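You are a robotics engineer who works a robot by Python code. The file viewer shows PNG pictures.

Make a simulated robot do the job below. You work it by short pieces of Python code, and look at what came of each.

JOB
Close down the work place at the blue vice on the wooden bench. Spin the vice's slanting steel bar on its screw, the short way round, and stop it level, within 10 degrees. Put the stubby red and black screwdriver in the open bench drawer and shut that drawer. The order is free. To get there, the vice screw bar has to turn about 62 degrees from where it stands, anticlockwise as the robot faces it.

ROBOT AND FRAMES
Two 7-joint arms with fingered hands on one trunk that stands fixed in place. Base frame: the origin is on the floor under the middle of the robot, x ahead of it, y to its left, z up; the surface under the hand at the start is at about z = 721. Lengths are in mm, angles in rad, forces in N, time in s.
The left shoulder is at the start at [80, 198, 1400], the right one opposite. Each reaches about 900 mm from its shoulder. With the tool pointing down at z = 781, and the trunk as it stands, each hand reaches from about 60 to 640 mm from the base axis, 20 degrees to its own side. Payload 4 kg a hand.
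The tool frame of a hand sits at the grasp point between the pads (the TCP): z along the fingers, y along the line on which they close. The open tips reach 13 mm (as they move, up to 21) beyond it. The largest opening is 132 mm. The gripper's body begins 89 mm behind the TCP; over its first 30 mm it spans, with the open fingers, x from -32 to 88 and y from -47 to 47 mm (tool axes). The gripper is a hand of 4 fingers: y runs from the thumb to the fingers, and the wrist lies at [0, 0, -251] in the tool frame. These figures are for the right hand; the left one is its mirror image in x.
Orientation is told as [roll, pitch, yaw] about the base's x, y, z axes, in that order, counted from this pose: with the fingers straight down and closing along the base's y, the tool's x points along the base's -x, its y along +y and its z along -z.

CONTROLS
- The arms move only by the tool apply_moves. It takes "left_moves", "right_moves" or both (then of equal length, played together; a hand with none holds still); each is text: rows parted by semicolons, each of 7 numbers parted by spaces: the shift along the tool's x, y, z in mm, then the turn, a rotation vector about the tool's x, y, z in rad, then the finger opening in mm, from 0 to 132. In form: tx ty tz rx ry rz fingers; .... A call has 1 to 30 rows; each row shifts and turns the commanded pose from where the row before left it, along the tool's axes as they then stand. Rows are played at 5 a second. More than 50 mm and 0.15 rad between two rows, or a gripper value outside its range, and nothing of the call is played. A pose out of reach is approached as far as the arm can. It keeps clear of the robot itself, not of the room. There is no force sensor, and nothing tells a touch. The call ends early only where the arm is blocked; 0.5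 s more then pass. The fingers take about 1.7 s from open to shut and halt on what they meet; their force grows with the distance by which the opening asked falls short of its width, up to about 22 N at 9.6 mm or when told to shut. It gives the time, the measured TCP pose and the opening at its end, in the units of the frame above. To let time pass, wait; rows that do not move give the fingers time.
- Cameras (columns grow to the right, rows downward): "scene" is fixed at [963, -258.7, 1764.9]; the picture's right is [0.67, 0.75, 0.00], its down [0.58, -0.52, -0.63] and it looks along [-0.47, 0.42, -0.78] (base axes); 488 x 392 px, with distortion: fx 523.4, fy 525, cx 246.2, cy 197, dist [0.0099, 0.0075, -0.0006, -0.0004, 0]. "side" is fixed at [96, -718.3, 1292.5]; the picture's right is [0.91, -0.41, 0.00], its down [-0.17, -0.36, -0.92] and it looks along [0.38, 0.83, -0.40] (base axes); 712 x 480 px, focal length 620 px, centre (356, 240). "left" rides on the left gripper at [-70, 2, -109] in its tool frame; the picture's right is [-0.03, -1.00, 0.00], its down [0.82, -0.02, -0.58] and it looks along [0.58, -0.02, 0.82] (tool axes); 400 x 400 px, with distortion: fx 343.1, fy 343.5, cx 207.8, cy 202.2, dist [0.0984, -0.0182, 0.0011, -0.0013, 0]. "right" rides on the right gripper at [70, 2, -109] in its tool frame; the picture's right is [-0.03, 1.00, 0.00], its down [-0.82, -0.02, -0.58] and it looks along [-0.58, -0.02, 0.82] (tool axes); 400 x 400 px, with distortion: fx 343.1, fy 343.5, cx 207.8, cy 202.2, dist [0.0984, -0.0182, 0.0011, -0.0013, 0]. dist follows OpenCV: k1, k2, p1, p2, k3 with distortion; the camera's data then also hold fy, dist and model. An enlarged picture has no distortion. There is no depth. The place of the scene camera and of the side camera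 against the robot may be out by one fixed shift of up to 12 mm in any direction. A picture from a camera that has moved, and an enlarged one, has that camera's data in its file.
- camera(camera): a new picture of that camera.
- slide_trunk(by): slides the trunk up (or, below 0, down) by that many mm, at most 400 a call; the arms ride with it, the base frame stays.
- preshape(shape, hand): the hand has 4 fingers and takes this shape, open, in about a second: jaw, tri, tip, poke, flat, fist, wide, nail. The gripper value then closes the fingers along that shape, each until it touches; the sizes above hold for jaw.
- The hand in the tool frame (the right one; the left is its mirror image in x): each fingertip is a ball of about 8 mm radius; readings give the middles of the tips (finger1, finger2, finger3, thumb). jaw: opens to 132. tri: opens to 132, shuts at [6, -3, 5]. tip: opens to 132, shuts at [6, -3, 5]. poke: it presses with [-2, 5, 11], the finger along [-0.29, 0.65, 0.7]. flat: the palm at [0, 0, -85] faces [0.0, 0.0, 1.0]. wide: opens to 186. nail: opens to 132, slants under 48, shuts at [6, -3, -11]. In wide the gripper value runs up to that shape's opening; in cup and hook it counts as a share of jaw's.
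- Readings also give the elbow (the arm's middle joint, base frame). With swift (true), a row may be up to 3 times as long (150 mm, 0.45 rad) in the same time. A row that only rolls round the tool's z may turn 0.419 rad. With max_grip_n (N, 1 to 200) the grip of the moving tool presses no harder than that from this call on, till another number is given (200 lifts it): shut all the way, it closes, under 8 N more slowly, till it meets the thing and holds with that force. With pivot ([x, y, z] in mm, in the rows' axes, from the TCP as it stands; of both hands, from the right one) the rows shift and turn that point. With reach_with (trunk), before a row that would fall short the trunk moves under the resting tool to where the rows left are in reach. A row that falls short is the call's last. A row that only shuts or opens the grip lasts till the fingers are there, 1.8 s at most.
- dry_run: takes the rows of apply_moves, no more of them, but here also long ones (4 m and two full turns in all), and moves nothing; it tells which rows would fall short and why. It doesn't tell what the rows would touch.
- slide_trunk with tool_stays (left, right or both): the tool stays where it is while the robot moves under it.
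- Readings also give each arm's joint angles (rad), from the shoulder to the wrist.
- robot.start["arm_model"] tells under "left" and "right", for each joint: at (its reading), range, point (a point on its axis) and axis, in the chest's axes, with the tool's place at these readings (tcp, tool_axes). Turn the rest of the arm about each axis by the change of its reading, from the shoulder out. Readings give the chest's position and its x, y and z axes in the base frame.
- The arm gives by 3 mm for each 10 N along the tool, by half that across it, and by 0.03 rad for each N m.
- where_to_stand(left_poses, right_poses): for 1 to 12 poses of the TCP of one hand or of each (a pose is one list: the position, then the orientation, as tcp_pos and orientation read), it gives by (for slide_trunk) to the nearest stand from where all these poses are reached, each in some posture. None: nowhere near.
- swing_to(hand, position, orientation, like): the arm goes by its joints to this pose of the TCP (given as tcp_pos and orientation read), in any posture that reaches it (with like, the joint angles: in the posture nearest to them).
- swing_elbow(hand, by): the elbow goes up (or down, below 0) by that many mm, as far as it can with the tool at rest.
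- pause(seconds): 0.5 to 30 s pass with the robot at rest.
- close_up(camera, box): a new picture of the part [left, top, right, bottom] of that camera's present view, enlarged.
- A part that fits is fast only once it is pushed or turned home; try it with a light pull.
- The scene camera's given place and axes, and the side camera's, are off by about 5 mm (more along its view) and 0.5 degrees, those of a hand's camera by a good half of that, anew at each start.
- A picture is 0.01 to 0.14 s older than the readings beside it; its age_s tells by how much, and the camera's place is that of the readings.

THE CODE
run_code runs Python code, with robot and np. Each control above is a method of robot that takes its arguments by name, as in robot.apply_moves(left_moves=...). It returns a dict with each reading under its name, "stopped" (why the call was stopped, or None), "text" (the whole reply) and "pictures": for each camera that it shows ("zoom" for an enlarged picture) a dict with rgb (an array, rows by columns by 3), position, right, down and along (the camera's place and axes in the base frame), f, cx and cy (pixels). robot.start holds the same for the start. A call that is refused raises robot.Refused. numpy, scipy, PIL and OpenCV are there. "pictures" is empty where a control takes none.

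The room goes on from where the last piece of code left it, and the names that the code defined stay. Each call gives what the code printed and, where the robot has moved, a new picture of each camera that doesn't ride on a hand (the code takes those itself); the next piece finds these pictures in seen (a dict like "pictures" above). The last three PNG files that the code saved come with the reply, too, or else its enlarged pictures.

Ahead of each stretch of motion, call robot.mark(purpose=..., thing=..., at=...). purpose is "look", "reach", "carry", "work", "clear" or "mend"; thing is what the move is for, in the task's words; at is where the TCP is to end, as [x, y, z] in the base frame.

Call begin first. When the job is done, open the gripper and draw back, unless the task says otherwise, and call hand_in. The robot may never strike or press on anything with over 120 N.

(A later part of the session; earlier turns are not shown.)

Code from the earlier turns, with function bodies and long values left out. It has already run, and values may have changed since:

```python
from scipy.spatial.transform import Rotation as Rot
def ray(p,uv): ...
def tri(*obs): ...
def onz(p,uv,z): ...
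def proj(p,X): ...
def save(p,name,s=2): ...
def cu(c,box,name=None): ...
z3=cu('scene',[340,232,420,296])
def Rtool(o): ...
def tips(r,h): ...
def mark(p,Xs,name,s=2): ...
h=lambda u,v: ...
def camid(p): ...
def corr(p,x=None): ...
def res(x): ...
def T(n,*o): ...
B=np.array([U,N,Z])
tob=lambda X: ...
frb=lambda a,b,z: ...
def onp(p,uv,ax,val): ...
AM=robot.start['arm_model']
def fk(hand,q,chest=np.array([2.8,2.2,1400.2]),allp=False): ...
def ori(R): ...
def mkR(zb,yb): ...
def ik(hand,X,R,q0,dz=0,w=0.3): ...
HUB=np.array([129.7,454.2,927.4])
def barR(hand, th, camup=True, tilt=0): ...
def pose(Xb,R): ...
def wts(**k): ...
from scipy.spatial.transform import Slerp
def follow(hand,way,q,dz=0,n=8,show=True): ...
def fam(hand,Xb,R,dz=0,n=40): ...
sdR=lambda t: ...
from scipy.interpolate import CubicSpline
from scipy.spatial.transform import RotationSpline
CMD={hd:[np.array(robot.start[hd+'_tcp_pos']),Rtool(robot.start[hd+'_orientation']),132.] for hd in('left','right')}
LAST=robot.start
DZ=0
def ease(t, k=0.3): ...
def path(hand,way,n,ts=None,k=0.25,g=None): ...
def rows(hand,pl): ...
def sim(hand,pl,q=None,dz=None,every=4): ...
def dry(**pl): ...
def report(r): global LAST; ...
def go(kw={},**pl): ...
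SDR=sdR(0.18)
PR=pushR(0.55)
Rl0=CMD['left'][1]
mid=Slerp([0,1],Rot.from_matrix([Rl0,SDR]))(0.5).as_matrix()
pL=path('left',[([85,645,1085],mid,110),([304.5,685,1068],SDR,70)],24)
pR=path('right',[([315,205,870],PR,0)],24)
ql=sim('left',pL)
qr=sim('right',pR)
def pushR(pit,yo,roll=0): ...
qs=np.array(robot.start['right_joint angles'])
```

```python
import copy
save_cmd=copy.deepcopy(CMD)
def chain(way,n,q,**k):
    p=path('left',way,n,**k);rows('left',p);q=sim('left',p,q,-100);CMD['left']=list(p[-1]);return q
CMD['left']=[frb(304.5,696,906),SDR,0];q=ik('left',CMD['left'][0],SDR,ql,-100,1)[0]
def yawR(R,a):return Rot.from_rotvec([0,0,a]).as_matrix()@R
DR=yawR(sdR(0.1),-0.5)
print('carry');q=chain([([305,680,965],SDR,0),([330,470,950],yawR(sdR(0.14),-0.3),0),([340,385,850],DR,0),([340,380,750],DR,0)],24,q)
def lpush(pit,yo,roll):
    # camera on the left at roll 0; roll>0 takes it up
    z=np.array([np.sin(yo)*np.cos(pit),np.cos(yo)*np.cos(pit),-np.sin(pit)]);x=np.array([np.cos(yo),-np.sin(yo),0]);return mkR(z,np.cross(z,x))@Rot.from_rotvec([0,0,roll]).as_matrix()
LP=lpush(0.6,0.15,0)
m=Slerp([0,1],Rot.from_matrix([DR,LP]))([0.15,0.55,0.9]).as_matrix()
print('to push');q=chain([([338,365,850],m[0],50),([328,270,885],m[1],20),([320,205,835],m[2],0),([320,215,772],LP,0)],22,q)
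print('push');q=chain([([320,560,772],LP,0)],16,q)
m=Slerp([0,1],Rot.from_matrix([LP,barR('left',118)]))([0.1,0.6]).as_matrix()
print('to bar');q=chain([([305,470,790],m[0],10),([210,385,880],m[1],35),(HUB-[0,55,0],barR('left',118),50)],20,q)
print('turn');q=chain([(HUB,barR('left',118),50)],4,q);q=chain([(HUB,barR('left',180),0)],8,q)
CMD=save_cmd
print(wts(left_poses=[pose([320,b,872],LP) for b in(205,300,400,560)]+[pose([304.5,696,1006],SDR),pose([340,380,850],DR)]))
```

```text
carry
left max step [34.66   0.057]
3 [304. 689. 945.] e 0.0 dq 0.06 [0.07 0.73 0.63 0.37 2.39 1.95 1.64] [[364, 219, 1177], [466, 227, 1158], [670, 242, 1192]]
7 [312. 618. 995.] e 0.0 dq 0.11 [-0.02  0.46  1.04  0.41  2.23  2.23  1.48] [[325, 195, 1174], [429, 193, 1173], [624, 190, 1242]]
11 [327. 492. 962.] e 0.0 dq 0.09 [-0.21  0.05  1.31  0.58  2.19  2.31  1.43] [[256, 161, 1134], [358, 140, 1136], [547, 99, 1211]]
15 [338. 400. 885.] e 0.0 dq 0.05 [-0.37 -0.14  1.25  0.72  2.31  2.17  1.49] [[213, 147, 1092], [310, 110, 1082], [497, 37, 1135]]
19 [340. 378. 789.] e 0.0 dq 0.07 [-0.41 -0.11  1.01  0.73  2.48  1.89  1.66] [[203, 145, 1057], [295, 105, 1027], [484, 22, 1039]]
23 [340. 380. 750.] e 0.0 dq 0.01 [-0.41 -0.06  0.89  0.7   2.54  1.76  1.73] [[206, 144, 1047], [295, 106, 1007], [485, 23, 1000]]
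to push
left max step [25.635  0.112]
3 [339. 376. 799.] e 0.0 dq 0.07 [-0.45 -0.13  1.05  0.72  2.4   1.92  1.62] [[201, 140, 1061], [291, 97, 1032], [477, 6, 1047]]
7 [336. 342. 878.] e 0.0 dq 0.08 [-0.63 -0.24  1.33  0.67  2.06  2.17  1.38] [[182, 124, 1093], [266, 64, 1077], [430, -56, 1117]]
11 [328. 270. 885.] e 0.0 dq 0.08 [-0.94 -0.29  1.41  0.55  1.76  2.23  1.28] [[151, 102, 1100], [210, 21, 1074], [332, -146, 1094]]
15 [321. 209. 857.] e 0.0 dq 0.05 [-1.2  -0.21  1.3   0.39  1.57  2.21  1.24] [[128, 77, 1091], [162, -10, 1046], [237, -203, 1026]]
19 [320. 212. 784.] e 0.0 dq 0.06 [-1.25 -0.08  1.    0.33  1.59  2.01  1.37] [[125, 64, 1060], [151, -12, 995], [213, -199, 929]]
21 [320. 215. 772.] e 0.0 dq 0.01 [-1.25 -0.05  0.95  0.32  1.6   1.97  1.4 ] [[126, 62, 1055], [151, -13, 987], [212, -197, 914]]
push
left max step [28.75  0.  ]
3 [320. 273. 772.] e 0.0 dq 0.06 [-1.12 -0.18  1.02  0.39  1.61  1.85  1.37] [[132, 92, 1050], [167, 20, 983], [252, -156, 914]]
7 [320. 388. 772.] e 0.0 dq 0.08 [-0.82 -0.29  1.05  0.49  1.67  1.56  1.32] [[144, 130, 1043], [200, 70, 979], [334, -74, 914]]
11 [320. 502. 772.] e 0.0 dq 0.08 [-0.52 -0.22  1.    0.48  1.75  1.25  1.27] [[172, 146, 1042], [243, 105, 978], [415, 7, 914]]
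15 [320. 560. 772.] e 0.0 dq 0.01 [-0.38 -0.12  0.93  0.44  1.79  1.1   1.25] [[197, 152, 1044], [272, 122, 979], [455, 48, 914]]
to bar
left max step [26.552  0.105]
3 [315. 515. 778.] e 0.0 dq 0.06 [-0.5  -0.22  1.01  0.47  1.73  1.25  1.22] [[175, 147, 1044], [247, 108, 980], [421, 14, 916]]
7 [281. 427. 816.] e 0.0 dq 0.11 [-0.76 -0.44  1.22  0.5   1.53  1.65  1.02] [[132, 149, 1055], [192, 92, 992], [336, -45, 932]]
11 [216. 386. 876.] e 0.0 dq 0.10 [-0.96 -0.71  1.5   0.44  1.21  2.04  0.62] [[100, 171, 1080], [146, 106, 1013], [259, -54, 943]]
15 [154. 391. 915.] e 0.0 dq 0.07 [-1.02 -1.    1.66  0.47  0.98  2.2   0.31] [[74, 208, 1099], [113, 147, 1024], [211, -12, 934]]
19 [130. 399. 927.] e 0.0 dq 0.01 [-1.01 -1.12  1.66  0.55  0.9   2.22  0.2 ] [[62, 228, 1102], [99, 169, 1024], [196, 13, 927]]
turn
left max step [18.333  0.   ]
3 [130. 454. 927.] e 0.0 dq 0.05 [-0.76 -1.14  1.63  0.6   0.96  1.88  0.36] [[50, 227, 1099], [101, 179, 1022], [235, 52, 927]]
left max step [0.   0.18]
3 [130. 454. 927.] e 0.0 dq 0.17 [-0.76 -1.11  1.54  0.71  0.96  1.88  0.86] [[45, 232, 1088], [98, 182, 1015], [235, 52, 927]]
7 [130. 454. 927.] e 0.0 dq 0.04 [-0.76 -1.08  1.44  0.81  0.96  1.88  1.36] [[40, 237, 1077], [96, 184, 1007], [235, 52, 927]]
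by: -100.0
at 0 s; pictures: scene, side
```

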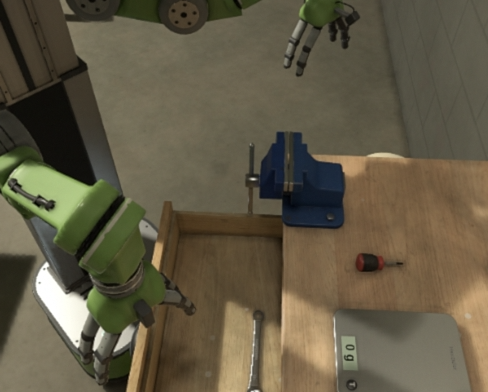

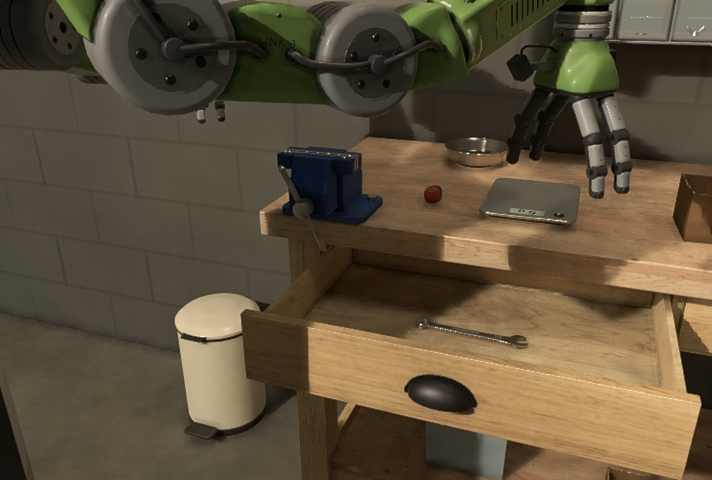

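```python
for b in(205,300,560):print('LP',b,wts(left_poses=[pose([320,b,872],LP)]))
for t in(0.15,0.18,0.22,0.26,0.3):print('sd',t,[wts(left_poses=[pose([304.5,696,906+d],sdR(t))]) for d in(100,120,150)])
print('drop',wts(left_poses=[pose([340,380,850],DR)]))
for dz in(-130,):
 for a in(345,428,):
  for pit in(0.5,0.65,0.8):
    for yo in(0.4,0.55,0.7,0.85):
        R=pushR(pit,yo);q=np.array([0,-0.2,0.4,1.7,2.2,1.6,0.8]);out=[]
        for b in(205,380,565):
            q,e=ik('right',frb(a,b-(22 if a==428 else 0),770),R,q,dz,w=1);out.append('e%.0f q1 %.2f q5 %.2f q6 %.2f'%(e,q[0],q[4],q[5]))
        print(dz,a,pit,yo,' | '.join(out))
```

```text
LP 205 by: -100.0
LP 300 by: -100.0
LP 560 by: -100.0
sd 0.15 ['by: -100.0', 'by: -100.0', 'by: -100.0']
sd 0.18 ['by: -100.0', 'by: -100.0', 'by: -100.0']
sd 0.22 ['by: -100.0', 'by: -100.0', 'by: -100.0']
sd 0.26 ['by: -100.0', 'by: -100.0', 'by: -100.0']
sd 0.3 ['by: -100.0', 'by: -100.0', 'by: -100.0']
drop by: -100.0
-130 345 0.5 0.4 e14 q1 -0.35 q5 2.86 q6 0.15 | e0 q1 -0.55 q5 2.64 q6 0.43 | e0 q1 -0.65 q5 2.38 q6 0.44
-130 345 0.5 0.55 e0 q1 -0.46 q5 2.46 q6 0.41 | e0 q1 -0.66 q5 2.28 q6 0.72 | e0 q1 -0.71 q5 2.12 q6 0.65
-130 345 0.5 0.7 e0 q1 -0.73 q5 1.95 q6 0.78 | e0 q1 -0.76 q5 2.02 q6 0.93 | e0 q1 -0.77 q5 1.89 q6 0.81
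-130 345 0.5 0.85 e0 q1 -0.90 q5 1.77 q6 1.14 | e0 q1 -0.84 q5 1.85 q6 1.15 | e0 q1 -0.82 q5 1.73 q6 0.97
-130 345 0.65 0.4 e15 q1 -0.37 q5 2.86 q6 0.68 | e0 q1 -0.54 q5 2.74 q6 0.87 | e0 q1 -0.63 q5 2.62 q6 0.74
-130 345 0.65 0.55 e0 q1 -0.42 q5 2.70 q6 0.68 | e0 q1 -0.64 q5 2.45 q6 0.94 | e0 q1 -0.69 q5 2.36 q6 0.82
-130 345 0.65 0.7 e0 q1 -0.64 q5 2.27 q6 0.89 | e0 q1 -0.72 q5 2.22 q6 1.09 | e0 q1 -0.75 q5 2.15 q6 0.93
-130 345 0.65 0.85 e0 q1 -0.79 q5 2.03 q6 1.17 | e0 q1 -0.79 q5 2.04 q6 1.26 | e0 q1 -0.79 q5 1.98 q6 1.04
-130 345 0.8 0.4 e11 q1 -0.32 q5 2.86 q6 1.03 | e0 q1 -0.52 q5 2.71 q6 1.16 | e0 q1 -0.62 q5 2.67 q6 0.96
-130 345 0.8 0.55 e0 q1 -0.39 q5 2.74 q6 0.98 | e0 q1 -0.61 q5 2.52 q6 1.19 | e0 q1 -0.67 q5 2.48 q6 0.99
-130 345 0.8 0.7 e0 q1 -0.55 q5 2.45 q6 1.10 | e0 q1 -0.68 q5 2.33 q6 1.28 | e0 q1 -0.72 q5 2.31 q6 1.06
-130 345 0.8 0.85 e0 q1 -0.68 q5 2.22 q6 1.28 | e0 q1 -0.74 q5 2.17 q6 1.41 | e0 q1 -0.75 q5 2.17 q6 1.13
-130 428 0.5 0.4 e52 q1 -0.15 q5 2.86 q6 0.11 | e1 q1 -0.24 q5 1.71 q6 -0.16 | e0 q1 -0.45 q5 2.21 q6 0.08
-130 428 0.5 0.55 e29 q1 -0.12 q5 2.86 q6 0.13 | e0 q1 -0.35 q5 2.72 q6 0.36 | e0 q1 -0.53 q5 2.30 q6 0.44
-130 428 0.5 0.7 e5 q1 -0.10 q5 2.86 q6 0.16 | e0 q1 -0.47 q5 2.24 q6 0.57 | e0 q1 -0.59 q5 2.00 q6 0.62
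-130 428 0.5 0.85 e0 q1 -0.28 q5 2.30 q6 0.55 | e0 q1 -0.57 q5 2.07 q6 0.89 | e0 q1 -0.65 q5 1.86 q6 0.83
-130 428 0.65 0.4 e50 q1 -0.15 q5 2.86 q6 0.84 | e17 q1 -0.33 q5 2.86 q6 0.90 | e1 q1 -0.45 q5 2.86 q6 0.70
-130 428 0.65 0.55 e29 q1 -0.14 q5 2.86 q6 0.77 | e0 q1 -0.35 q5 2.79 q6 0.87 | e0 q1 -0.51 q5 2.58 q6 0.74
-130 428 0.65 0.7 e7 q1 -0.11 q5 2.86 q6 0.73 | e0 q1 -0.44 q5 2.50 q6 0.94 | e0 q1 -0.57 q5 2.32 q6 0.83
-130 428 0.65 0.85 e0 q1 -0.24 q5 2.55 q6 0.78 | e0 q1 -0.53 q5 2.26 q6 1.06 | e0 q1 -0.62 q5 2.12 q6 0.94
-130 428 0.8 0.4 e37 q1 -0.05 q5 2.86 q6 1.29 | e7 q1 -0.29 q5 2.86 q6 1.18 | e0 q1 -0.45 q5 2.84 q6 0.93
-130 428 0.8 0.55 e20 q1 -0.07 q5 2.86 q6 1.14 | e0 q1 -0.34 q5 2.74 q6 1.15 | e0 q1 -0.50 q5 2.64 q6 0.95
-130 428 0.8 0.7 e2 q1 -0.07 q5 2.86 q6 1.06 | e0 q1 -0.42 q5 2.55 q6 1.20 | e0 q1 -0.55 q5 2.45 q6 1.01
-130 428 0.8 0.85 e0 q1 -0.20 q5 2.63 q6 1.06 | e0 q1 -0.49 q5 2.37 q6 1.26 | e0 q1 -0.59 q5 2.29 q6 1.06
at 0 s; pictures: scene, side
```

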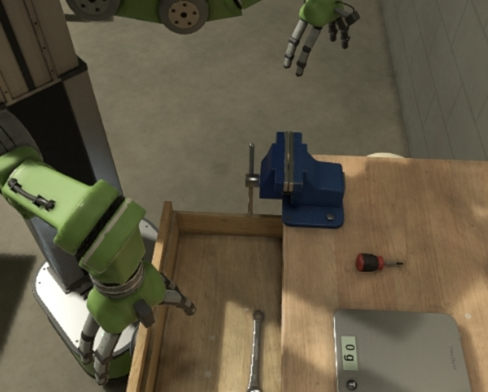

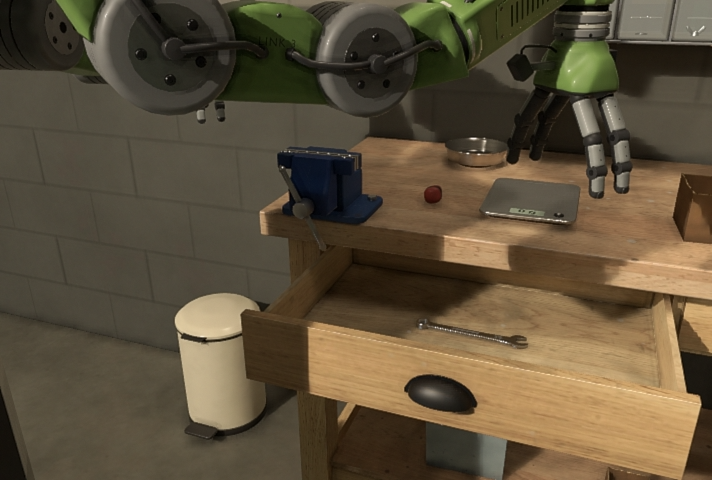

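```python
def dryb(hand,way,dz=0):
    pl=[(frb(*w[0])+[0,0,dz],w[1],w[2]) for w in way];print(robot.dry_run(**{hand+'_moves':rows(hand,pl)})['text'])
w1=[([85,645,985],mid,110),([304.5,685,968],SDR,70),([304.5,696,906],SDR,70)]
dryb('left',w1,100)
w2=w1+[([305,680,965],SDR,0),([330,470,950],yawR(sdR(0.14),-0.3),0),([340,385,850],DR,0),([340,380,750],DR,0)]
dryb('left',w2,100)
w3=w2+[([338,365,850],DR,50),([320,205,870],lpush(0.9,0.15,0),0),([320,215,772],LP,0),([320,560,772],LP,0)]
dryb('left',w3,100)
```

```text
left max step [236.739   1.178]
every row is in reach
left fingertips at the last pose, as now bent (base frame): [[747.0, 213.0, 998.0], [772.0, 239.0, 1004.0], [667.0, 343.0, 1004.0], [642.0, 318.0, 998.0]]
left max step [236.739   1.178]
every row is in reach
left fingertips at the last pose, as now bent (base frame): [[513.0, -48.0, 843.0], [548.0, -37.0, 847.0], [506.0, 105.0, 847.0], [471.0, 94.0, 843.0]]
left max step [345.      1.345]
left hand would fall short: row 9, 10, 11 (row 9: the arm would meet the other arm; short by 91.0 mm and 0.75 rad; another posture of the arm reaches the last pose; with reach_with the robot looks for a place from which the rows are in reach)
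left fingertips at the last pose, as now bent (base frame): [[581.0, 162.0, 808.0], [602.0, 133.0, 808.0], [669.0, 183.0, 930.0], [648.0, 212.0, 930.0]]
at 0 s; pictures: scene, side
```

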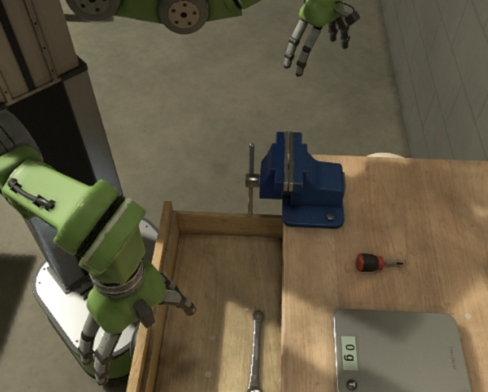

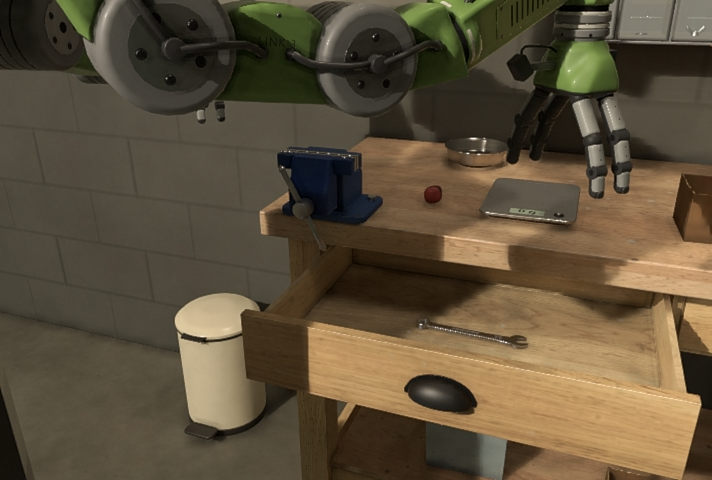

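```python
PR=pushR(0.52,0.08)
qsw,e=ik('right',frb(335,200,930),PR,np.array([0.2,-0.3,0.7,1.3,1.3,-1.3,-2.4]),0,w=1);print(qsw,e)
for t in np.linspace(0,1,11):
    X,R,J=fk('right',qs+(qsw-qs)*t,allp=True);print(np.round(tob(X)),np.round(B@R[:,2],2),np.round(J[3:6]).astype(int).tolist())
sim('right',[(frb(335,b,757),PR,0) for b in np.linspace(205,565,10)],qsw,-110,1)
```

```text
[ 0.294 -0.933  0.58   1.792  1.363 -1.191 -2.634] 0.005751995904614149
[ 548.  316. 1081.] [ 0.  0. -1.] [[323, -181, 1227], [426, -175, 1239], [611, -163, 1333]]
[ 626.  242. 1046.] [ 0.31 -0.18 -0.93] [[296, -190, 1192], [400, -188, 1198], [591, -182, 1280]]
[ 690.  182. 1043.] [ 0.59 -0.29 -0.75] [[264, -198, 1161], [368, -199, 1160], [563, -200, 1231]]
[ 732.  145. 1061.] [ 0.81 -0.3  -0.5 ] [[227, -203, 1135], [331, -207, 1128], [530, -216, 1187]]
[ 749.  136. 1087.] [ 0.95 -0.19 -0.24] [[187, -205, 1115], [290, -213, 1102], [491, -229, 1149]]
[ 738.  151. 1106.] [ 1.    0.02 -0.04] [[143, -204, 1100], [245, -215, 1081], [448, -239, 1116]]
[ 699.  182. 1106.] [0.96 0.29 0.06] [[99, -199, 1093], [199, -214, 1068], [402, -245, 1090]]
[ 634.  215. 1084.] [0.83 0.56 0.05] [[54, -191, 1092], [151, -210, 1061], [355, -248, 1071]]
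[ 548.  237. 1040.] [ 0.62  0.78 -0.07] [[9, -180, 1098], [104, -202, 1061], [307, -247, 1059]]
[446. 234. 985.] [ 0.36  0.89 -0.27] [[-33, -166, 1111], [59, -191, 1068], [259, -243, 1053]]
[335. 200. 930.] [ 0.07  0.87 -0.5 ] [[-72, -150, 1130], [16, -177, 1082], [213, -236, 1055]]
0 [335. 205. 757.] e 0.0 dq 0.19 [ 0.26 -0.8   0.47  1.62  1.42 -1.07 -2.82] [[-56, -159, 1003], [24, -181, 941], [216, -233, 882]]
1 [335. 245. 757.] e 0.0 dq 0.21 [ 0.05 -0.74  0.49  1.57  1.31 -0.87 -2.73] [[-41, -190, 995], [44, -194, 935], [245, -204, 882]]
2 [335. 285. 757.] e 0.0 dq 0.15 [-0.1  -0.67  0.51  1.49  1.18 -0.73 -2.61] [[-14, -206, 987], [72, -197, 930], [273, -176, 882]]
3 [335. 325. 757.] e 0.0 dq 0.12 [-0.22 -0.59  0.54  1.4   1.06 -0.64 -2.49] [[17, -210, 981], [103, -191, 925], [301, -148, 882]]
4 [335. 365. 757.] e 0.0 dq 0.11 [-0.3  -0.49  0.56  1.3   0.95 -0.58 -2.38] [[50, -206, 977], [135, -179, 923], [329, -119, 882]]
5 [335. 405. 757.] e 0.0 dq 0.11 [-0.36 -0.38  0.57  1.18  0.86 -0.53 -2.29] [[84, -195, 976], [167, -163, 922], [357, -91, 882]]
6 [335. 445. 757.] e 0.0 dq 0.13 [-0.41 -0.26  0.56  1.06  0.79 -0.49 -2.22] [[118, -180, 978], [199, -144, 924], [386, -63, 882]]
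7 [335. 485. 757.] e 0.0 dq 0.14 [-0.45 -0.11  0.52  0.94  0.74 -0.44 -2.19] [[153, -161, 984], [232, -123, 927], [414, -34, 882]]
8 [335. 525. 757.] e 0.0 dq 0.17 [-0.48  0.06  0.45  0.8   0.72 -0.39 -2.18] [[189, -139, 994], [264, -99, 934], [442, -6, 882]]
9 [335. 565. 757.] e 0.0 dq 0.21 [-0.51  0.27  0.32  0.67  0.75 -0.32 -2.24] [[226, -114, 1009], [298, -74, 945], [470, 23, 882]]
at 0 s; pictures: none, as the robot has not moved
```

```python
save_cmd=copy.deepcopy(CMD)
def chain(hand,way,n,q,dz=-110,ev=3,**k):
    p=path(hand,way,n,**k);rows(hand,p);q=sim(hand,p,q,dz,ev);CMD[hand]=list(p[-1]);ALL.extend(p);return q
PR=pushR(0.55,0.66);PR2=pushR(0.52,0.55);ALL=[]
m=Slerp([0,1],Rot.from_matrix([CMD['right'][1],PR]))([0.5]).as_matrix()
q=chain('right',[([415,245,1000],m[0],60),([345,205,867],PR,0)],24,qs,0)
pR=list(ALL);CMD['right'][0]=CMD['right'][0]-[0,0,110]
print('push');q=chain('right',[([345,558,757],PR2,0)],18,q)
BR=lambda t:barR('right',t,False)
m=Slerp([0,1],Rot.from_matrix([PR2,BR(118)]))([0.1,0.55]).as_matrix()
print('to bar');q=chain('right',[([315,465,775],m[0],10),([200,380,865],m[1],35),(HUB-[0,60,0],BR(118),50)],20,q,ev=2)
print('turn');q=chain('right',[(HUB,BR(118),50)],4,q);q=chain('right',[(HUB,BR(180),0)],10,q);q=chain('right',[(HUB-[0,80,0],BR(180),0)],6,q)
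CMD=save_cmd
dry(left=pL,right=pR)
wr=[([415,245,890],Slerp([0,1],Rot.from_matrix([CMD['right'][1],PR]))([0.5]).as_matrix()[0],60),([345,205,757],PR,0),([345,380,757],PR,0),([345,558,757],PR2,0),([315,465,775],m[0],10),([200,380,865],m[1],35),(HUB-[0,60,0],BR(118),50),(HUB,BR(118),50),(HUB,BR(180),50),(HUB-[0,80,0],BR(180),50)]
dryb('right',wr,110)
```

```text
right max step [18.699  0.061]
2 [ 538.  310. 1075.] e 0.0 dq 0.06 [-0.07  0.35  0.82  0.9   1.93  2.76  0.43] [[306, -180, 1211], [409, -173, 1227], [590, -160, 1327]]
5 [ 503.  292. 1060.] e 0.0 dq 0.14 [-0.1   0.1   0.85  1.23  1.98  2.71  0.5 ] [[252, -178, 1165], [353, -168, 1190], [523, -150, 1308]]
8 [ 459.  268. 1036.] e 0.0 dq 0.14 [-0.16 -0.14  0.72  1.66  2.14  2.48  0.71] [[178, -181, 1114], [275, -165, 1146], [436, -139, 1275]]
11 [ 420.  248. 1006.] e 0.0 dq 0.15 [-0.23 -0.34  0.53  1.98  2.36  2.1   1.01] [[92, -193, 1084], [190, -170, 1110], [356, -131, 1228]]
14 [390. 231. 966.] e 0.0 dq 0.19 [-0.33 -0.51  0.33  2.14  2.54  1.57  1.35] [[6, -221, 1082], [104, -188, 1086], [286, -127, 1165]]
17 [366. 217. 918.] e 0.0 dq 0.18 [-0.45 -0.62  0.14  2.13  2.54  1.01  1.76] [[-49, -259, 1098], [41, -216, 1070], [227, -125, 1086]]
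20 [350. 208. 880.] e 0.0 dq 0.16 [-0.58 -0.62  0.    2.02  2.26  0.7   2.27] [[-58, -288, 1106], [17, -238, 1054], [188, -125, 1021]]
23 [345. 205. 867.] e 0.0 dq 0.03 [-0.64 -0.6  -0.04  1.98  2.08  0.65  2.5 ] [[-55, -296, 1106], [14, -245, 1048], [177, -125, 998]]
push
right max step [26.148  0.008]
2 [345. 231. 757.] e 0.0 dq 0.03 [-0.65 -0.54 -0.03  1.93  2.1   0.68  2.46] [[-36, -286, 985], [34, -232, 930], [195, -108, 888]]
5 [345. 303. 757.] e 0.0 dq 0.07 [-0.68 -0.36 -0.    1.79  2.15  0.74  2.37] [[14, -250, 963], [86, -192, 914], [246, -62, 887]]
8 [345. 382. 757.] e 0.0 dq 0.07 [-0.7  -0.15  0.01  1.6   2.17  0.75  2.32] [[71, -204, 953], [143, -144, 907], [301, -12, 885]]
11 [345. 460. 757.] e 0.0 dq 0.09 [-0.7   0.09 -0.02  1.36  2.16  0.71  2.35] [[129, -155, 959], [200, -95, 910], [356, 38, 884]]
14 [345. 532. 757.] e 0.0 dq 0.09 [-0.71  0.36 -0.08  1.07  2.09  0.63  2.48] [[187, -105, 982], [253, -48, 926], [407, 84, 882]]
17 [345. 558. 757.] e 0.0 dq 0.02 [-0.71  0.48 -0.12  0.93  2.03  0.58  2.58] [[210, -84, 998], [274, -29, 937], [426, 101, 882]]
to bar
right max step [28.437  0.089]
1 [343. 547. 758.] e 0.0 dq 0.05 [-0.71  0.42 -0.1   1.    2.05  0.59  2.53] [[199, -94, 990], [264, -38, 931], [416, 94, 882]]
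3 [335. 516. 762.] e 0.0 dq 0.10 [-0.72  0.27 -0.06  1.17  2.1   0.62  2.44] [[167, -120, 972], [234, -61, 919], [388, 74, 882]]
5 [318. 470. 773.] e 0.0 dq 0.11 [-0.75  0.07 -0.02  1.39  2.11  0.65  2.37] [[123, -157, 957], [190, -94, 910], [341, 47, 885]]
7 [288. 430. 795.] e 0.0 dq 0.09 [-0.82 -0.1   0.    1.59  2.05  0.67  2.37] [[83, -193, 953], [147, -124, 909], [288, 27, 893]]
9 [250. 400. 824.] e 0.0 dq 0.07 [-0.92 -0.23  0.01  1.74  1.92  0.67  2.41] [[57, -227, 955], [115, -151, 914], [239, 15, 904]]
11 [211. 383. 856.] e 0.0 dq 0.07 [-1.03 -0.31  0.01  1.83  1.78  0.66  2.45] [[47, -253, 959], [96, -170, 920], [203, 8, 913]]
13 [177. 379. 885.] e 0.0 dq 0.05 [-1.09 -0.34  0.    1.88  1.67  0.59  2.48] [[45, -264, 961], [90, -178, 923], [186, 6, 919]]
15 [150. 385. 909.] e 0.0 dq 0.07 [-1.09 -0.33 -0.    1.9   1.59  0.47  2.5 ] [[45, -264, 961], [90, -178, 924], [185, 7, 923]]
17 [135. 392. 923.] e 0.0 dq 0.04 [-1.08 -0.32 -0.    1.9   1.54  0.36  2.52] [[46, -260, 960], [92, -174, 925], [190, 9, 926]]
19 [130. 394. 927.] e 0.0 dq 0.01 [-1.07 -0.31 -0.01  1.9   1.53  0.33  2.53] [[46, -258, 960], [93, -172, 925], [193, 10, 927]]
turn
right max step [20.  0.]
2 [130. 444. 927.] e 0.0 dq 0.06 [-1.02 -0.19  0.03  1.76  1.63  0.27  2.45] [[68, -216, 954], [120, -132, 921], [228, 45, 927]]
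3 [130. 454. 927.] e 0.0 dq 0.03 [-1.01 -0.16  0.03  1.73  1.65  0.26  2.44] [[73, -208, 953], [125, -124, 921], [235, 52, 927]]
right max step [0.    0.144]
2 [130. 454. 927.] e 0.0 dq 0.13 [-1.01 -0.18  0.08  1.71  1.63  0.26  2.21] [[73, -208, 954], [125, -124, 921], [235, 52, 927]]
5 [130. 454. 927.] e 0.0 dq 0.13 [-1.01 -0.23  0.17  1.65  1.59  0.26  1.81] [[73, -207, 957], [125, -124, 923], [235, 52, 927]]
8 [130. 454. 927.] e 0.0 dq 0.07 [-1.01 -0.28  0.26  1.59  1.55  0.26  1.49] [[74, -207, 960], [125, -124, 925], [235, 52, 927]]
9 [130. 454. 927.] e 0.0 dq 0.02 [-1.01 -0.28  0.27  1.59  1.54  0.26  1.47] [[74, -207, 961], [125, -124, 926], [235, 52, 927]]
right max step [17.778  0.   ]
2 [130. 414. 927.] e 0.0 dq 0.05 [-1.05 -0.39  0.25  1.71  1.49  0.3   1.5 ] [[55, -241, 964], [104, -156, 927], [207, 24, 927]]
5 [130. 374. 927.] e 0.0 dq 0.02 [-1.1  -0.48  0.21  1.82  1.41  0.36  1.55] [[40, -275, 970], [84, -189, 932], [179, -4, 927]]
left max step [26.583  0.131]
right max step [18.699  0.061]
every row is in reach
left fingertips at the last pose, as now bent (base frame): [[740.0, 205.0, 1060.0], [765.0, 230.0, 1066.0], [660.0, 335.0, 1066.0], [635.0, 309.0, 1060.0]]
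right fingertips at the last pose, as now bent (base frame): [[374.0, -25.0, 849.0], [393.0, -23.0, 879.0], [412.0, -170.0, 879.0], [393.0, -172.0, 848.0]]
right max step [178.      1.082]
every row is in reach
right fingertips at the last pose, as now bent (base frame): [[372.0, 165.0, 963.0], [346.0, 190.0, 963.0], [346.0, 190.0, 1111.0], [372.0, 165.0, 1111.0]]
at 0 s; pictures: scene, side
```

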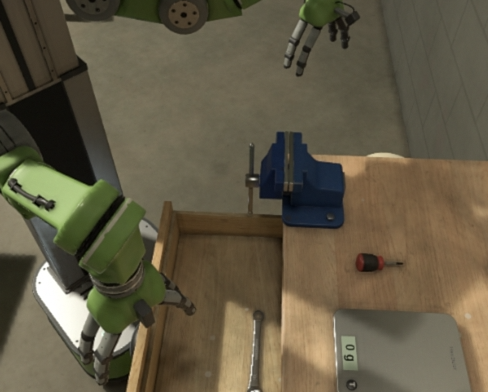

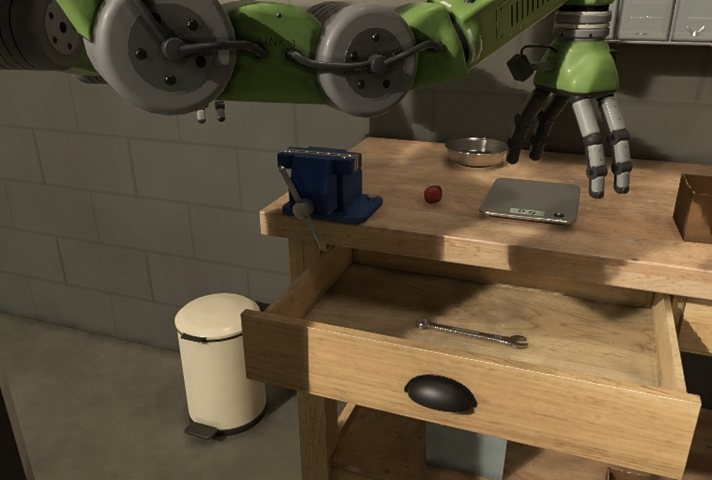

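```python
z18=cu('right',[130,200,290,360]);z19=cu('side',[655,280,712,370]);save(z18,'a.png');save(z19,'b.png')
```

```text
at 0 s; pictures: a.png, b.png
```

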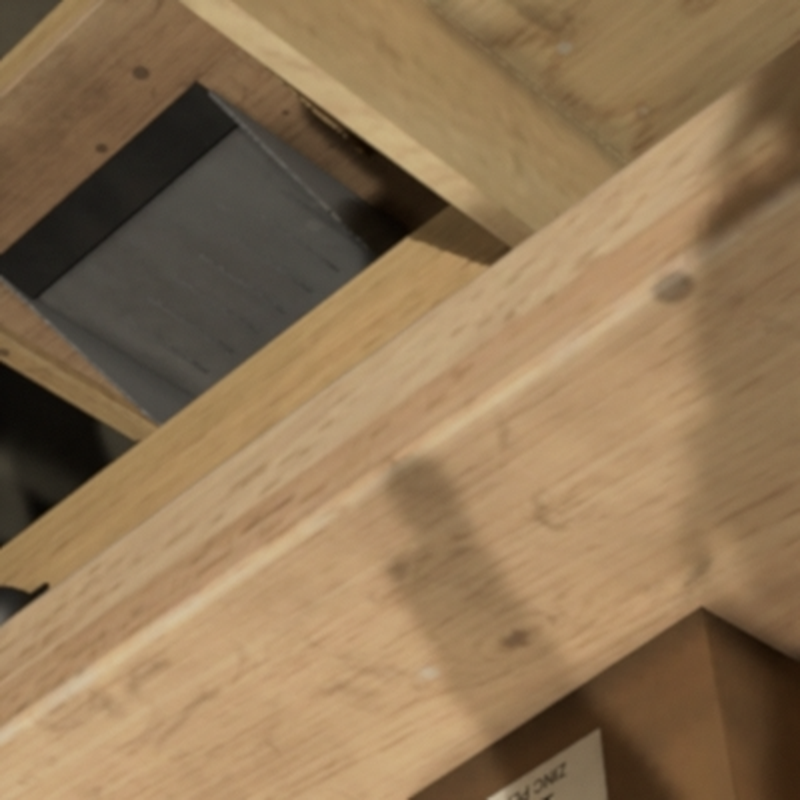

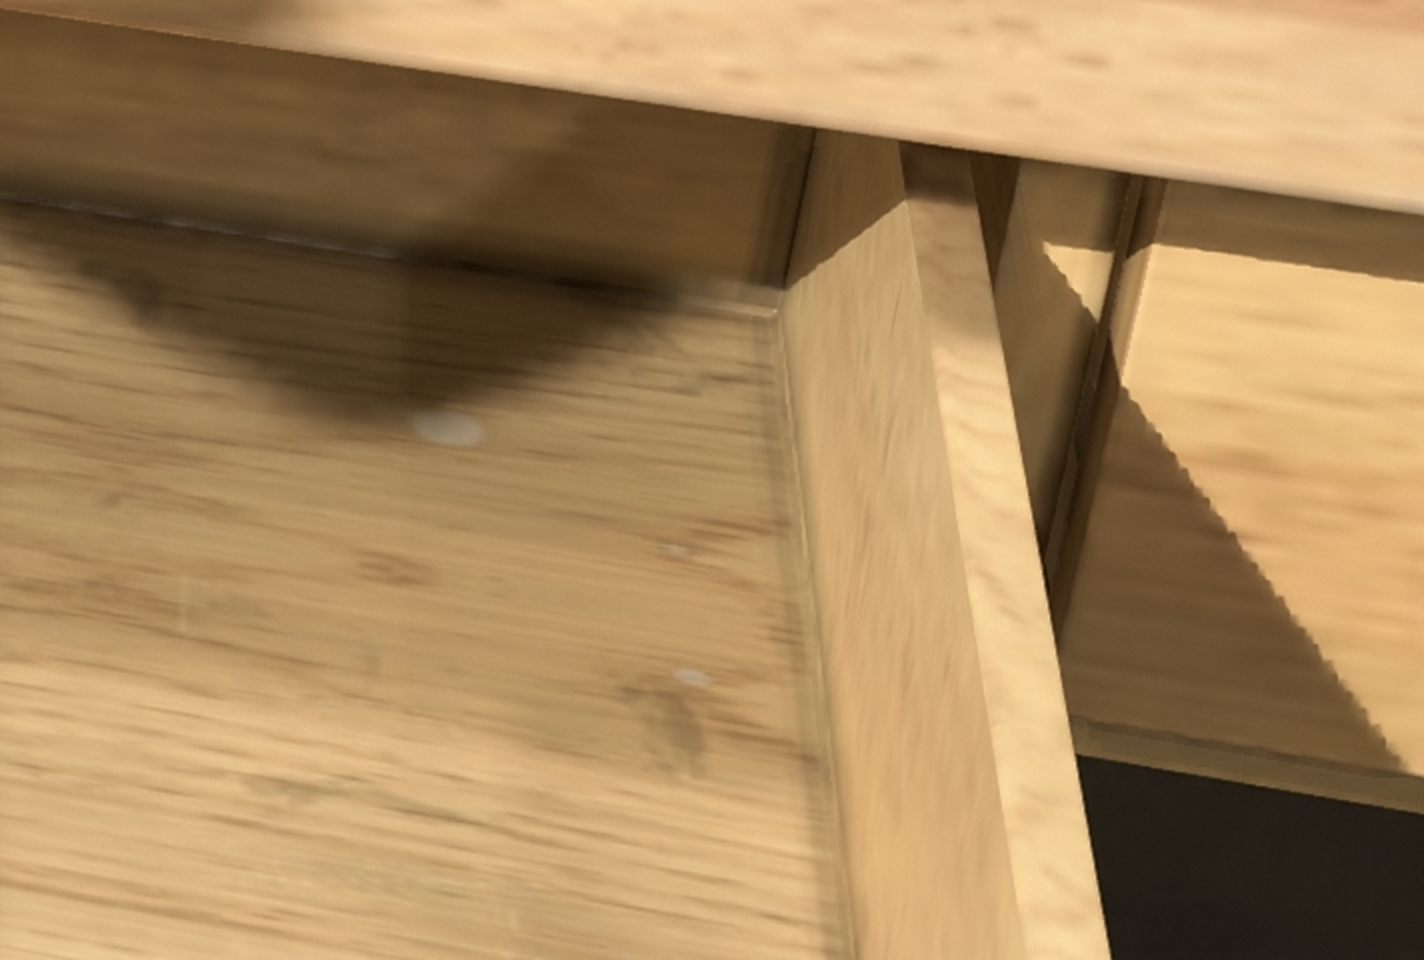

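```python
for z in(695,702,709.5):
    print(z,'right',[np.round(onp(z18,h(*uv),2,z)) for uv in[(445,207),(160,427),(0,550)]],'side lo',np.round(onp(z19,h(1250,783),2,z)),'side up',np.round(onp(z19,h(1250,748),2,z)))
robot.mark(purpose='reach',thing='stubby red and black screwdriver (left hand); drawer front (right hand)',at=[float(v) for v in pL[-1][0]])
r=go(left=pL,right=pR)
print(r['left_fingertips'],r['right_fingertips'])
L1=robot.camera(camera='left')['pictures']['left'];save(L1,'l.png')
R1=robot.camera(camera='right')['pictures']['right'];save(R1,'r.png')
```

```text
695 right [array([802., 590., 695.]), array([974., 590., 695.]), array([1087.,  589.,  695.])] side lo [795. 593. 695.] side up [797. 604. 695.]
702 right [array([798., 586., 702.]), array([967., 585., 702.]), array([1079.,  585.,  702.])] side lo [793. 581. 702.] side up [794. 592. 702.]
709.5 right [array([793., 581., 710.]), array([960., 580., 710.]), array([1070.,  580.,  710.])] side lo [790. 568. 710.] side up [791. 579. 710.]
left max step [26.583  0.131]
right max step [18.699  0.061]
stopped None t 6.0 chest [2.4, -0.5, 1402.7]
left tcp(b) [ 305.7  683.3 1068. ] err(b) [ 1.2 -1.7  0. ] rot err [-0.004 -0.003 -0.002] w 70.6 q [0.07, 0.709, 0.716, 0.36, 2.353, 2.023, 1.599] elbow [359.4, 217.2, 1287.7]
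right tcp(b) [344.8 203.8 866.5] err(b) [-0.2 -1.2 -0.5] rot err [0.001 0.004 0.002] w 0.1 q [-0.646, -0.611, -0.031, 1.96, 2.059, 0.646, 2.531] elbow [-54.2, -298.1, 1109.1]
[[-18.2, 42.9, 5.4], [18.4, 42.8, 4.5], [17.5, -42.6, 5.2], [-17.6, -42.5, 5.2]] [[18.3, 4.8, 5.1], [-18.2, 5.0, 3.7], [-17.7, -5.0, 4.4], [17.9, -4.1, 5.0]]
at 6 s; pictures: scene, side, l.png, r.png
```

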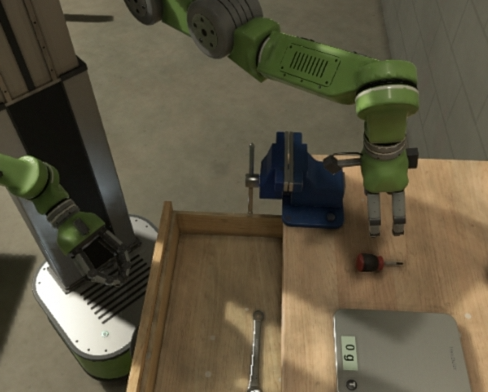

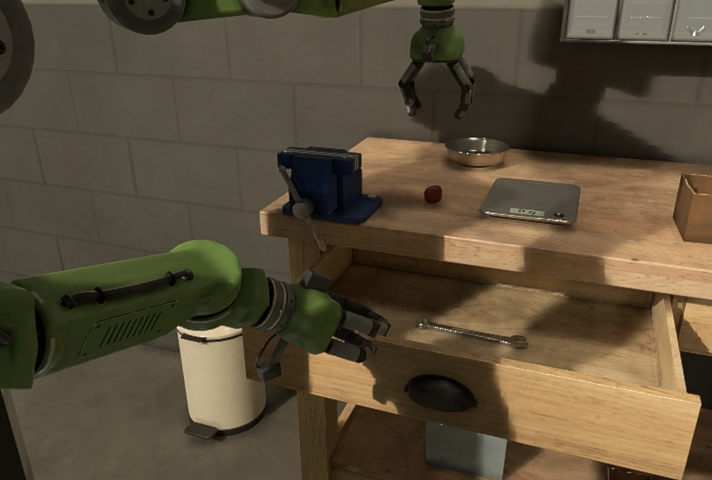

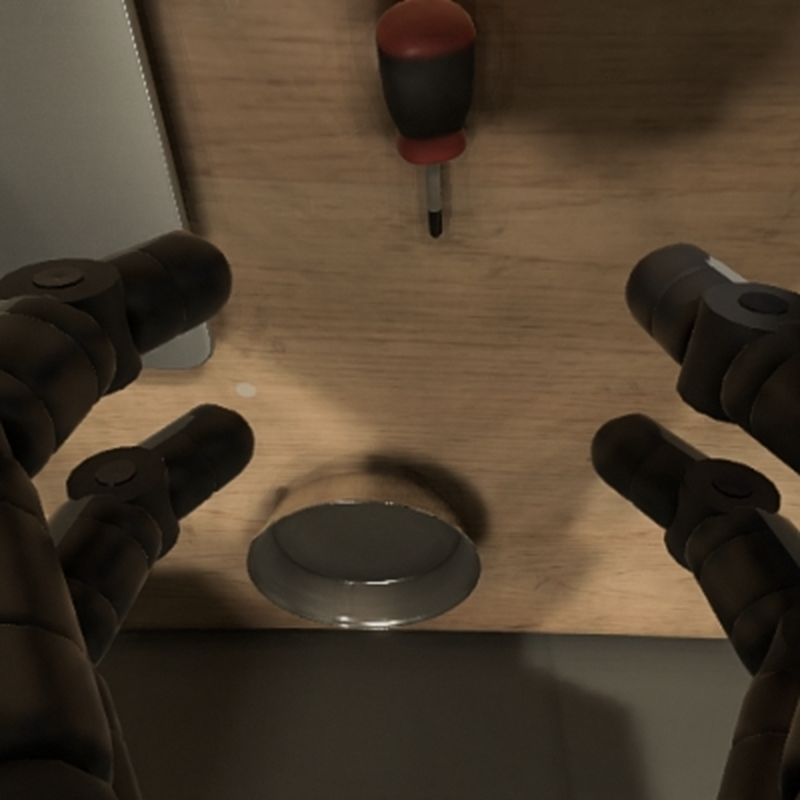

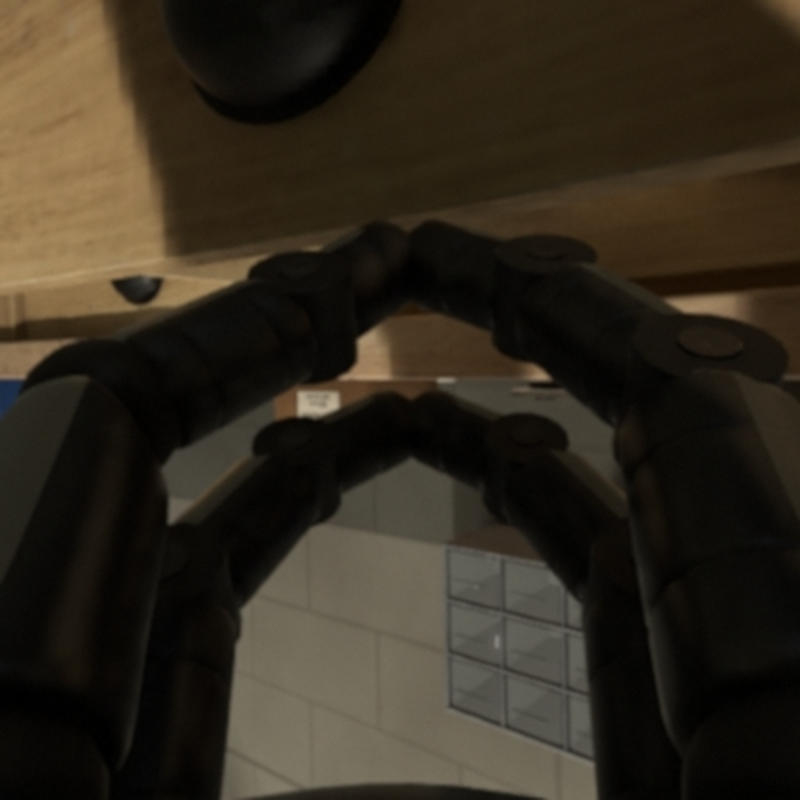

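```python
print(tob(T('tip',(z3,(387,192)),(L1,h(436,237)))));print(tob(T('band',(z3,(342,191)),(L1,h(435,211)))))
print([np.round(onp(L1,h(*uv),2,898.5),1) for uv in[(377,45),(476,42),(398,147),(466,143),(436,237)]])
save_cmd=copy.deepcopy(CMD)
CMD['right'][0]=CMD['right'][0]-[0,0,145]
PR1=pushR(0.45,0.62);PR2=pushR(0.40,0.5);ALL=[]
q=np.array(LAST['right_joint angles'])
print('push');q=chain('right',[([345,238,738],PR1,0)],4,q,-145);q=chain('right',[([345,572,738],PR2,0)],18,q,-145)
m=Slerp([0,1],Rot.from_matrix([PR2,BR(118)]))([0.1,0.55]).as_matrix()
print('to bar');q=chain('right',[([315,465,760],m[0],10),([200,375,855],m[1],35),(HUB-[0,60,0],BR(118),50)],20,q,-145,ev=2)
print('turn');q=chain('right',[(HUB,BR(118),50)],4,q,-145);q=chain('right',[(HUB,BR(180),0)],10,q,-145);q=chain('right',[(HUB-[0,80,0],BR(180),0)],6,q,-145)
CMD=save_cmd
wr=[([345,238,738],PR1,0),([345,400,738],pushR(0.425,0.56),0),([345,578,738],PR2,0),([315,465,760],m[0],10),([200,375,855],m[1],35),(HUB-[0,60,0],BR(118),50),(HUB,BR(118),50),(HUB,BR(180),50),(HUB-[0,80,0],BR(180),50)]
dryb('right',wr,145)
print('forearm underside',[np.round(onz(corr(seen['side']),uv,z)) for uv in[(300,14)] for z in(1200,1220,1240)])
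```

```text
tip [747.388 332.583 889.51 ] [1.1, 1.1]
[295.696 762.734 889.51 ]
band [738.091 321.445 891.405] [1.6, 1.6]
[296.952 748.281 891.405]
[array([319.9, 682.9, 898.5]), array([285.1, 681.1, 898.5]), array([312.4, 718.9, 898.5]), array([285.8, 716.6, 898.5]), array([295.6, 758.3, 898.5])]
push
right max step [12.225  0.036]
2 [345. 232. 735.] e 0.0 dq 0.05 [-0.65 -0.56 -0.04  1.93  1.96  0.6   2.62] [[-42, -290, 954], [27, -237, 896], [187, -114, 848]]
3 [345. 238. 738.] e 0.0 dq 0.02 [-0.66 -0.55 -0.04  1.93  1.94  0.59  2.64] [[-39, -289, 952], [29, -236, 895], [189, -112, 847]]
right max step [24.741  0.01 ]
2 [345. 263. 738.] e 0.0 dq 0.03 [-0.67 -0.49 -0.02  1.88  1.97  0.61  2.59] [[-22, -277, 943], [47, -223, 888], [207, -97, 846]]
5 [345. 331. 738.] e 0.0 dq 0.06 [-0.68 -0.32 -0.    1.74  2.03  0.63  2.51] [[25, -242, 925], [96, -184, 875], [255, -54, 844]]
8 [345. 405. 738.] e 0.0 dq 0.07 [-0.69 -0.11 -0.    1.55  2.05  0.62  2.48] [[78, -198, 917], [149, -139, 869], [307, -8, 842]]
11 [345. 479. 738.] e 0.0 dq 0.08 [-0.7   0.12 -0.03  1.32  2.01  0.57  2.54] [[134, -151, 924], [203, -93, 873], [360, 39, 839]]
14 [345. 547. 738.] e 0.0 dq 0.09 [-0.7   0.38 -0.1   1.04  1.87  0.49  2.73] [[190, -104, 948], [255, -49, 889], [408, 81, 837]]
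17 [345. 572. 738.] e 0.0 dq 0.02 [-0.7   0.5  -0.15  0.9   1.74  0.46  2.88] [[213, -84, 964], [275, -31, 900], [426, 97, 836]]
to bar
right max step [28.596  0.089]
1 [343. 561. 739.] e 0.0 dq 0.05 [-0.7   0.44 -0.12  0.97  1.8   0.47  2.81] [[201, -94, 956], [265, -40, 894], [417, 90, 836]]
3 [337. 530. 744.] e 0.0 dq 0.10 [-0.71  0.28 -0.07  1.15  1.91  0.49  2.66] [[169, -120, 937], [236, -63, 882], [390, 69, 838]]
5 [323. 482. 754.] e 0.0 dq 0.11 [-0.73  0.08 -0.02  1.37  1.99  0.52  2.53] [[124, -158, 922], [192, -97, 873], [345, 40, 843]]
7 [297. 437. 774.] e 0.0 dq 0.10 [-0.78 -0.1   0.01  1.57  1.97  0.55  2.49] [[82, -194, 918], [149, -128, 873], [296, 18, 853]]
9 [262. 403. 802.] e 0.0 dq 0.08 [-0.88 -0.24  0.03  1.73  1.88  0.58  2.49] [[53, -229, 921], [115, -155, 879], [247, 4, 868]]
11 [223. 381. 835.] e 0.0 dq 0.05 [-0.99 -0.34  0.03  1.85  1.77  0.61  2.49] [[41, -256, 926], [94, -176, 888], [208, -3, 883]]
13 [186. 375. 869.] e 0.0 dq 0.03 [-1.06 -0.38  0.05  1.92  1.71  0.58  2.45] [[39, -270, 929], [87, -184, 895], [188, -3, 898]]
15 [154. 383. 901.] e 0.0 dq 0.06 [-1.08 -0.39  0.08  1.95  1.73  0.47  2.35] [[42, -269, 929], [89, -181, 900], [186, 2, 913]]
17 [136. 391. 921.] e 0.0 dq 0.05 [-1.08 -0.39  0.12  1.94  1.81  0.38  2.23] [[45, -263, 929], [92, -174, 903], [191, 8, 923]]
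19 [130. 394. 927.] e 0.0 dq 0.01 [-1.07 -0.4   0.14  1.94  1.85  0.35  2.18] [[46, -260, 929], [94, -171, 904], [193, 10, 927]]
turn
right max step [20.  0.]
2 [130. 444. 927.] e 0.0 dq 0.06 [-1.02 -0.28  0.2   1.78  1.99  0.31  2.06] [[68, -217, 924], [121, -130, 900], [228, 45, 927]]
3 [130. 454. 927.] e 0.0 dq 0.03 [-1.01 -0.25  0.2   1.75  2.01  0.3   2.05] [[73, -208, 923], [126, -122, 900], [235, 52, 927]]
right max step [0.    0.144]
2 [130. 454. 927.] e 0.0 dq 0.12 [-1.01 -0.28  0.26  1.71  1.99  0.3   1.82] [[73, -209, 925], [126, -123, 902], [235, 52, 927]]
5 [130. 454. 927.] e 0.0 dq 0.12 [-1.01 -0.34  0.37  1.65  1.94  0.29  1.44] [[73, -209, 930], [126, -123, 905], [235, 52, 927]]
8 [130. 454. 927.] e 0.0 dq 0.07 [-1.01 -0.39  0.47  1.58  1.88  0.28  1.14] [[73, -208, 935], [126, -123, 908], [235, 52, 927]]
9 [130. 454. 927.] e 0.0 dq 0.02 [-1.01 -0.39  0.48  1.57  1.87  0.28  1.12] [[73, -208, 936], [126, -123, 909], [235, 52, 927]]
right max step [17.778  0.   ]
2 [130. 414. 927.] e 0.0 dq 0.06 [-1.05 -0.49  0.43  1.71  1.8   0.32  1.17] [[54, -242, 937], [104, -155, 910], [207, 24, 927]]
5 [130. 374. 927.] e 0.0 dq 0.02 [-1.1  -0.58  0.37  1.84  1.69  0.37  1.26] [[39, -278, 943], [84, -189, 913], [179, -4, 927]]
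right max step [178.      1.082]
every row is in reach
right fingertips at the last pose, as now bent (base frame): [[372.0, 164.0, 1067.0], [346.0, 189.0, 1067.0], [346.0, 189.0, 1077.0], [371.0, 163.0, 1076.0]]
forearm underside [array([ 676.,  949., 1200.]), array([ 558.,  614., 1220.]), array([ 440.,  279., 1240.])]
at 6 s; pictures: scene, side
```

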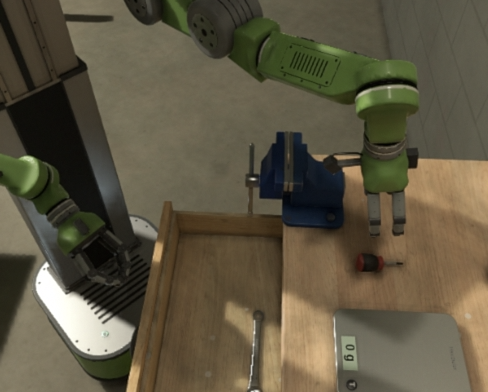

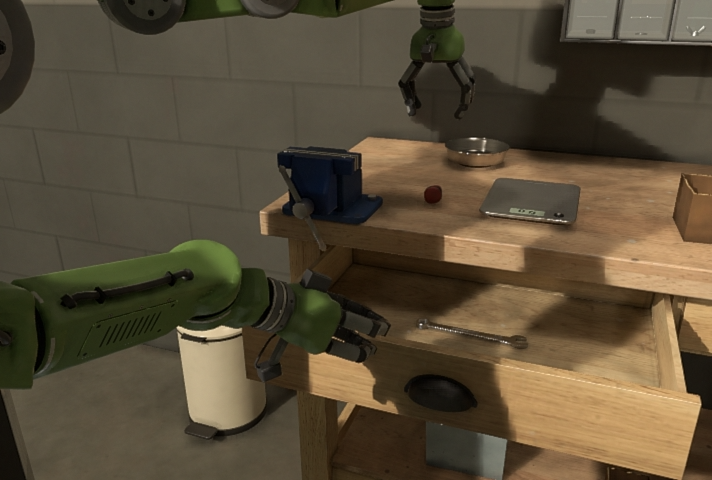

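```python
robot.mark(purpose='reach',thing='stubby red and black screwdriver',at=[float(v) for v in CMD['left'][0]-[0,0,145]])
r=robot.slide_trunk(by=-145);DZ=-145
for hd in CMD:CMD[hd][0]=CMD[hd][0]-[0,0,145]
report(r)
L2=robot.camera(camera='left')['pictures']['left'];save(L2,'l.png')
za=cu('side',[390,140,480,215]);save(za,'a.png')
zb=cu('scene',[330,210,430,290]);save(zb,'b.png')
```

```text
stopped None t 8.5 chest [2.2, -0.9, 1257.5]
left tcp(b) [306.7 683.7 923.4] err(b) [ 2.2 -1.3  0.4] rot err [-0.004 -0.003 -0.002] w 70.6 q [0.068, 0.712, 0.723, 0.353, 2.349, 2.028, 1.597] elbow [359.8, 218.3, 1142.3]
right tcp(b) [344.4 203.3 721.8] err(b) [-0.6 -1.7 -0.2] rot err [0.001 0.004 0.002] w 0.1 q [-0.644, -0.614, -0.031, 1.97, 2.07, 0.651, 2.519] elbow [-57.2, -298.4, 962.3]
at 9 s; pictures: scene, side, l.png, a.png, b.png
```

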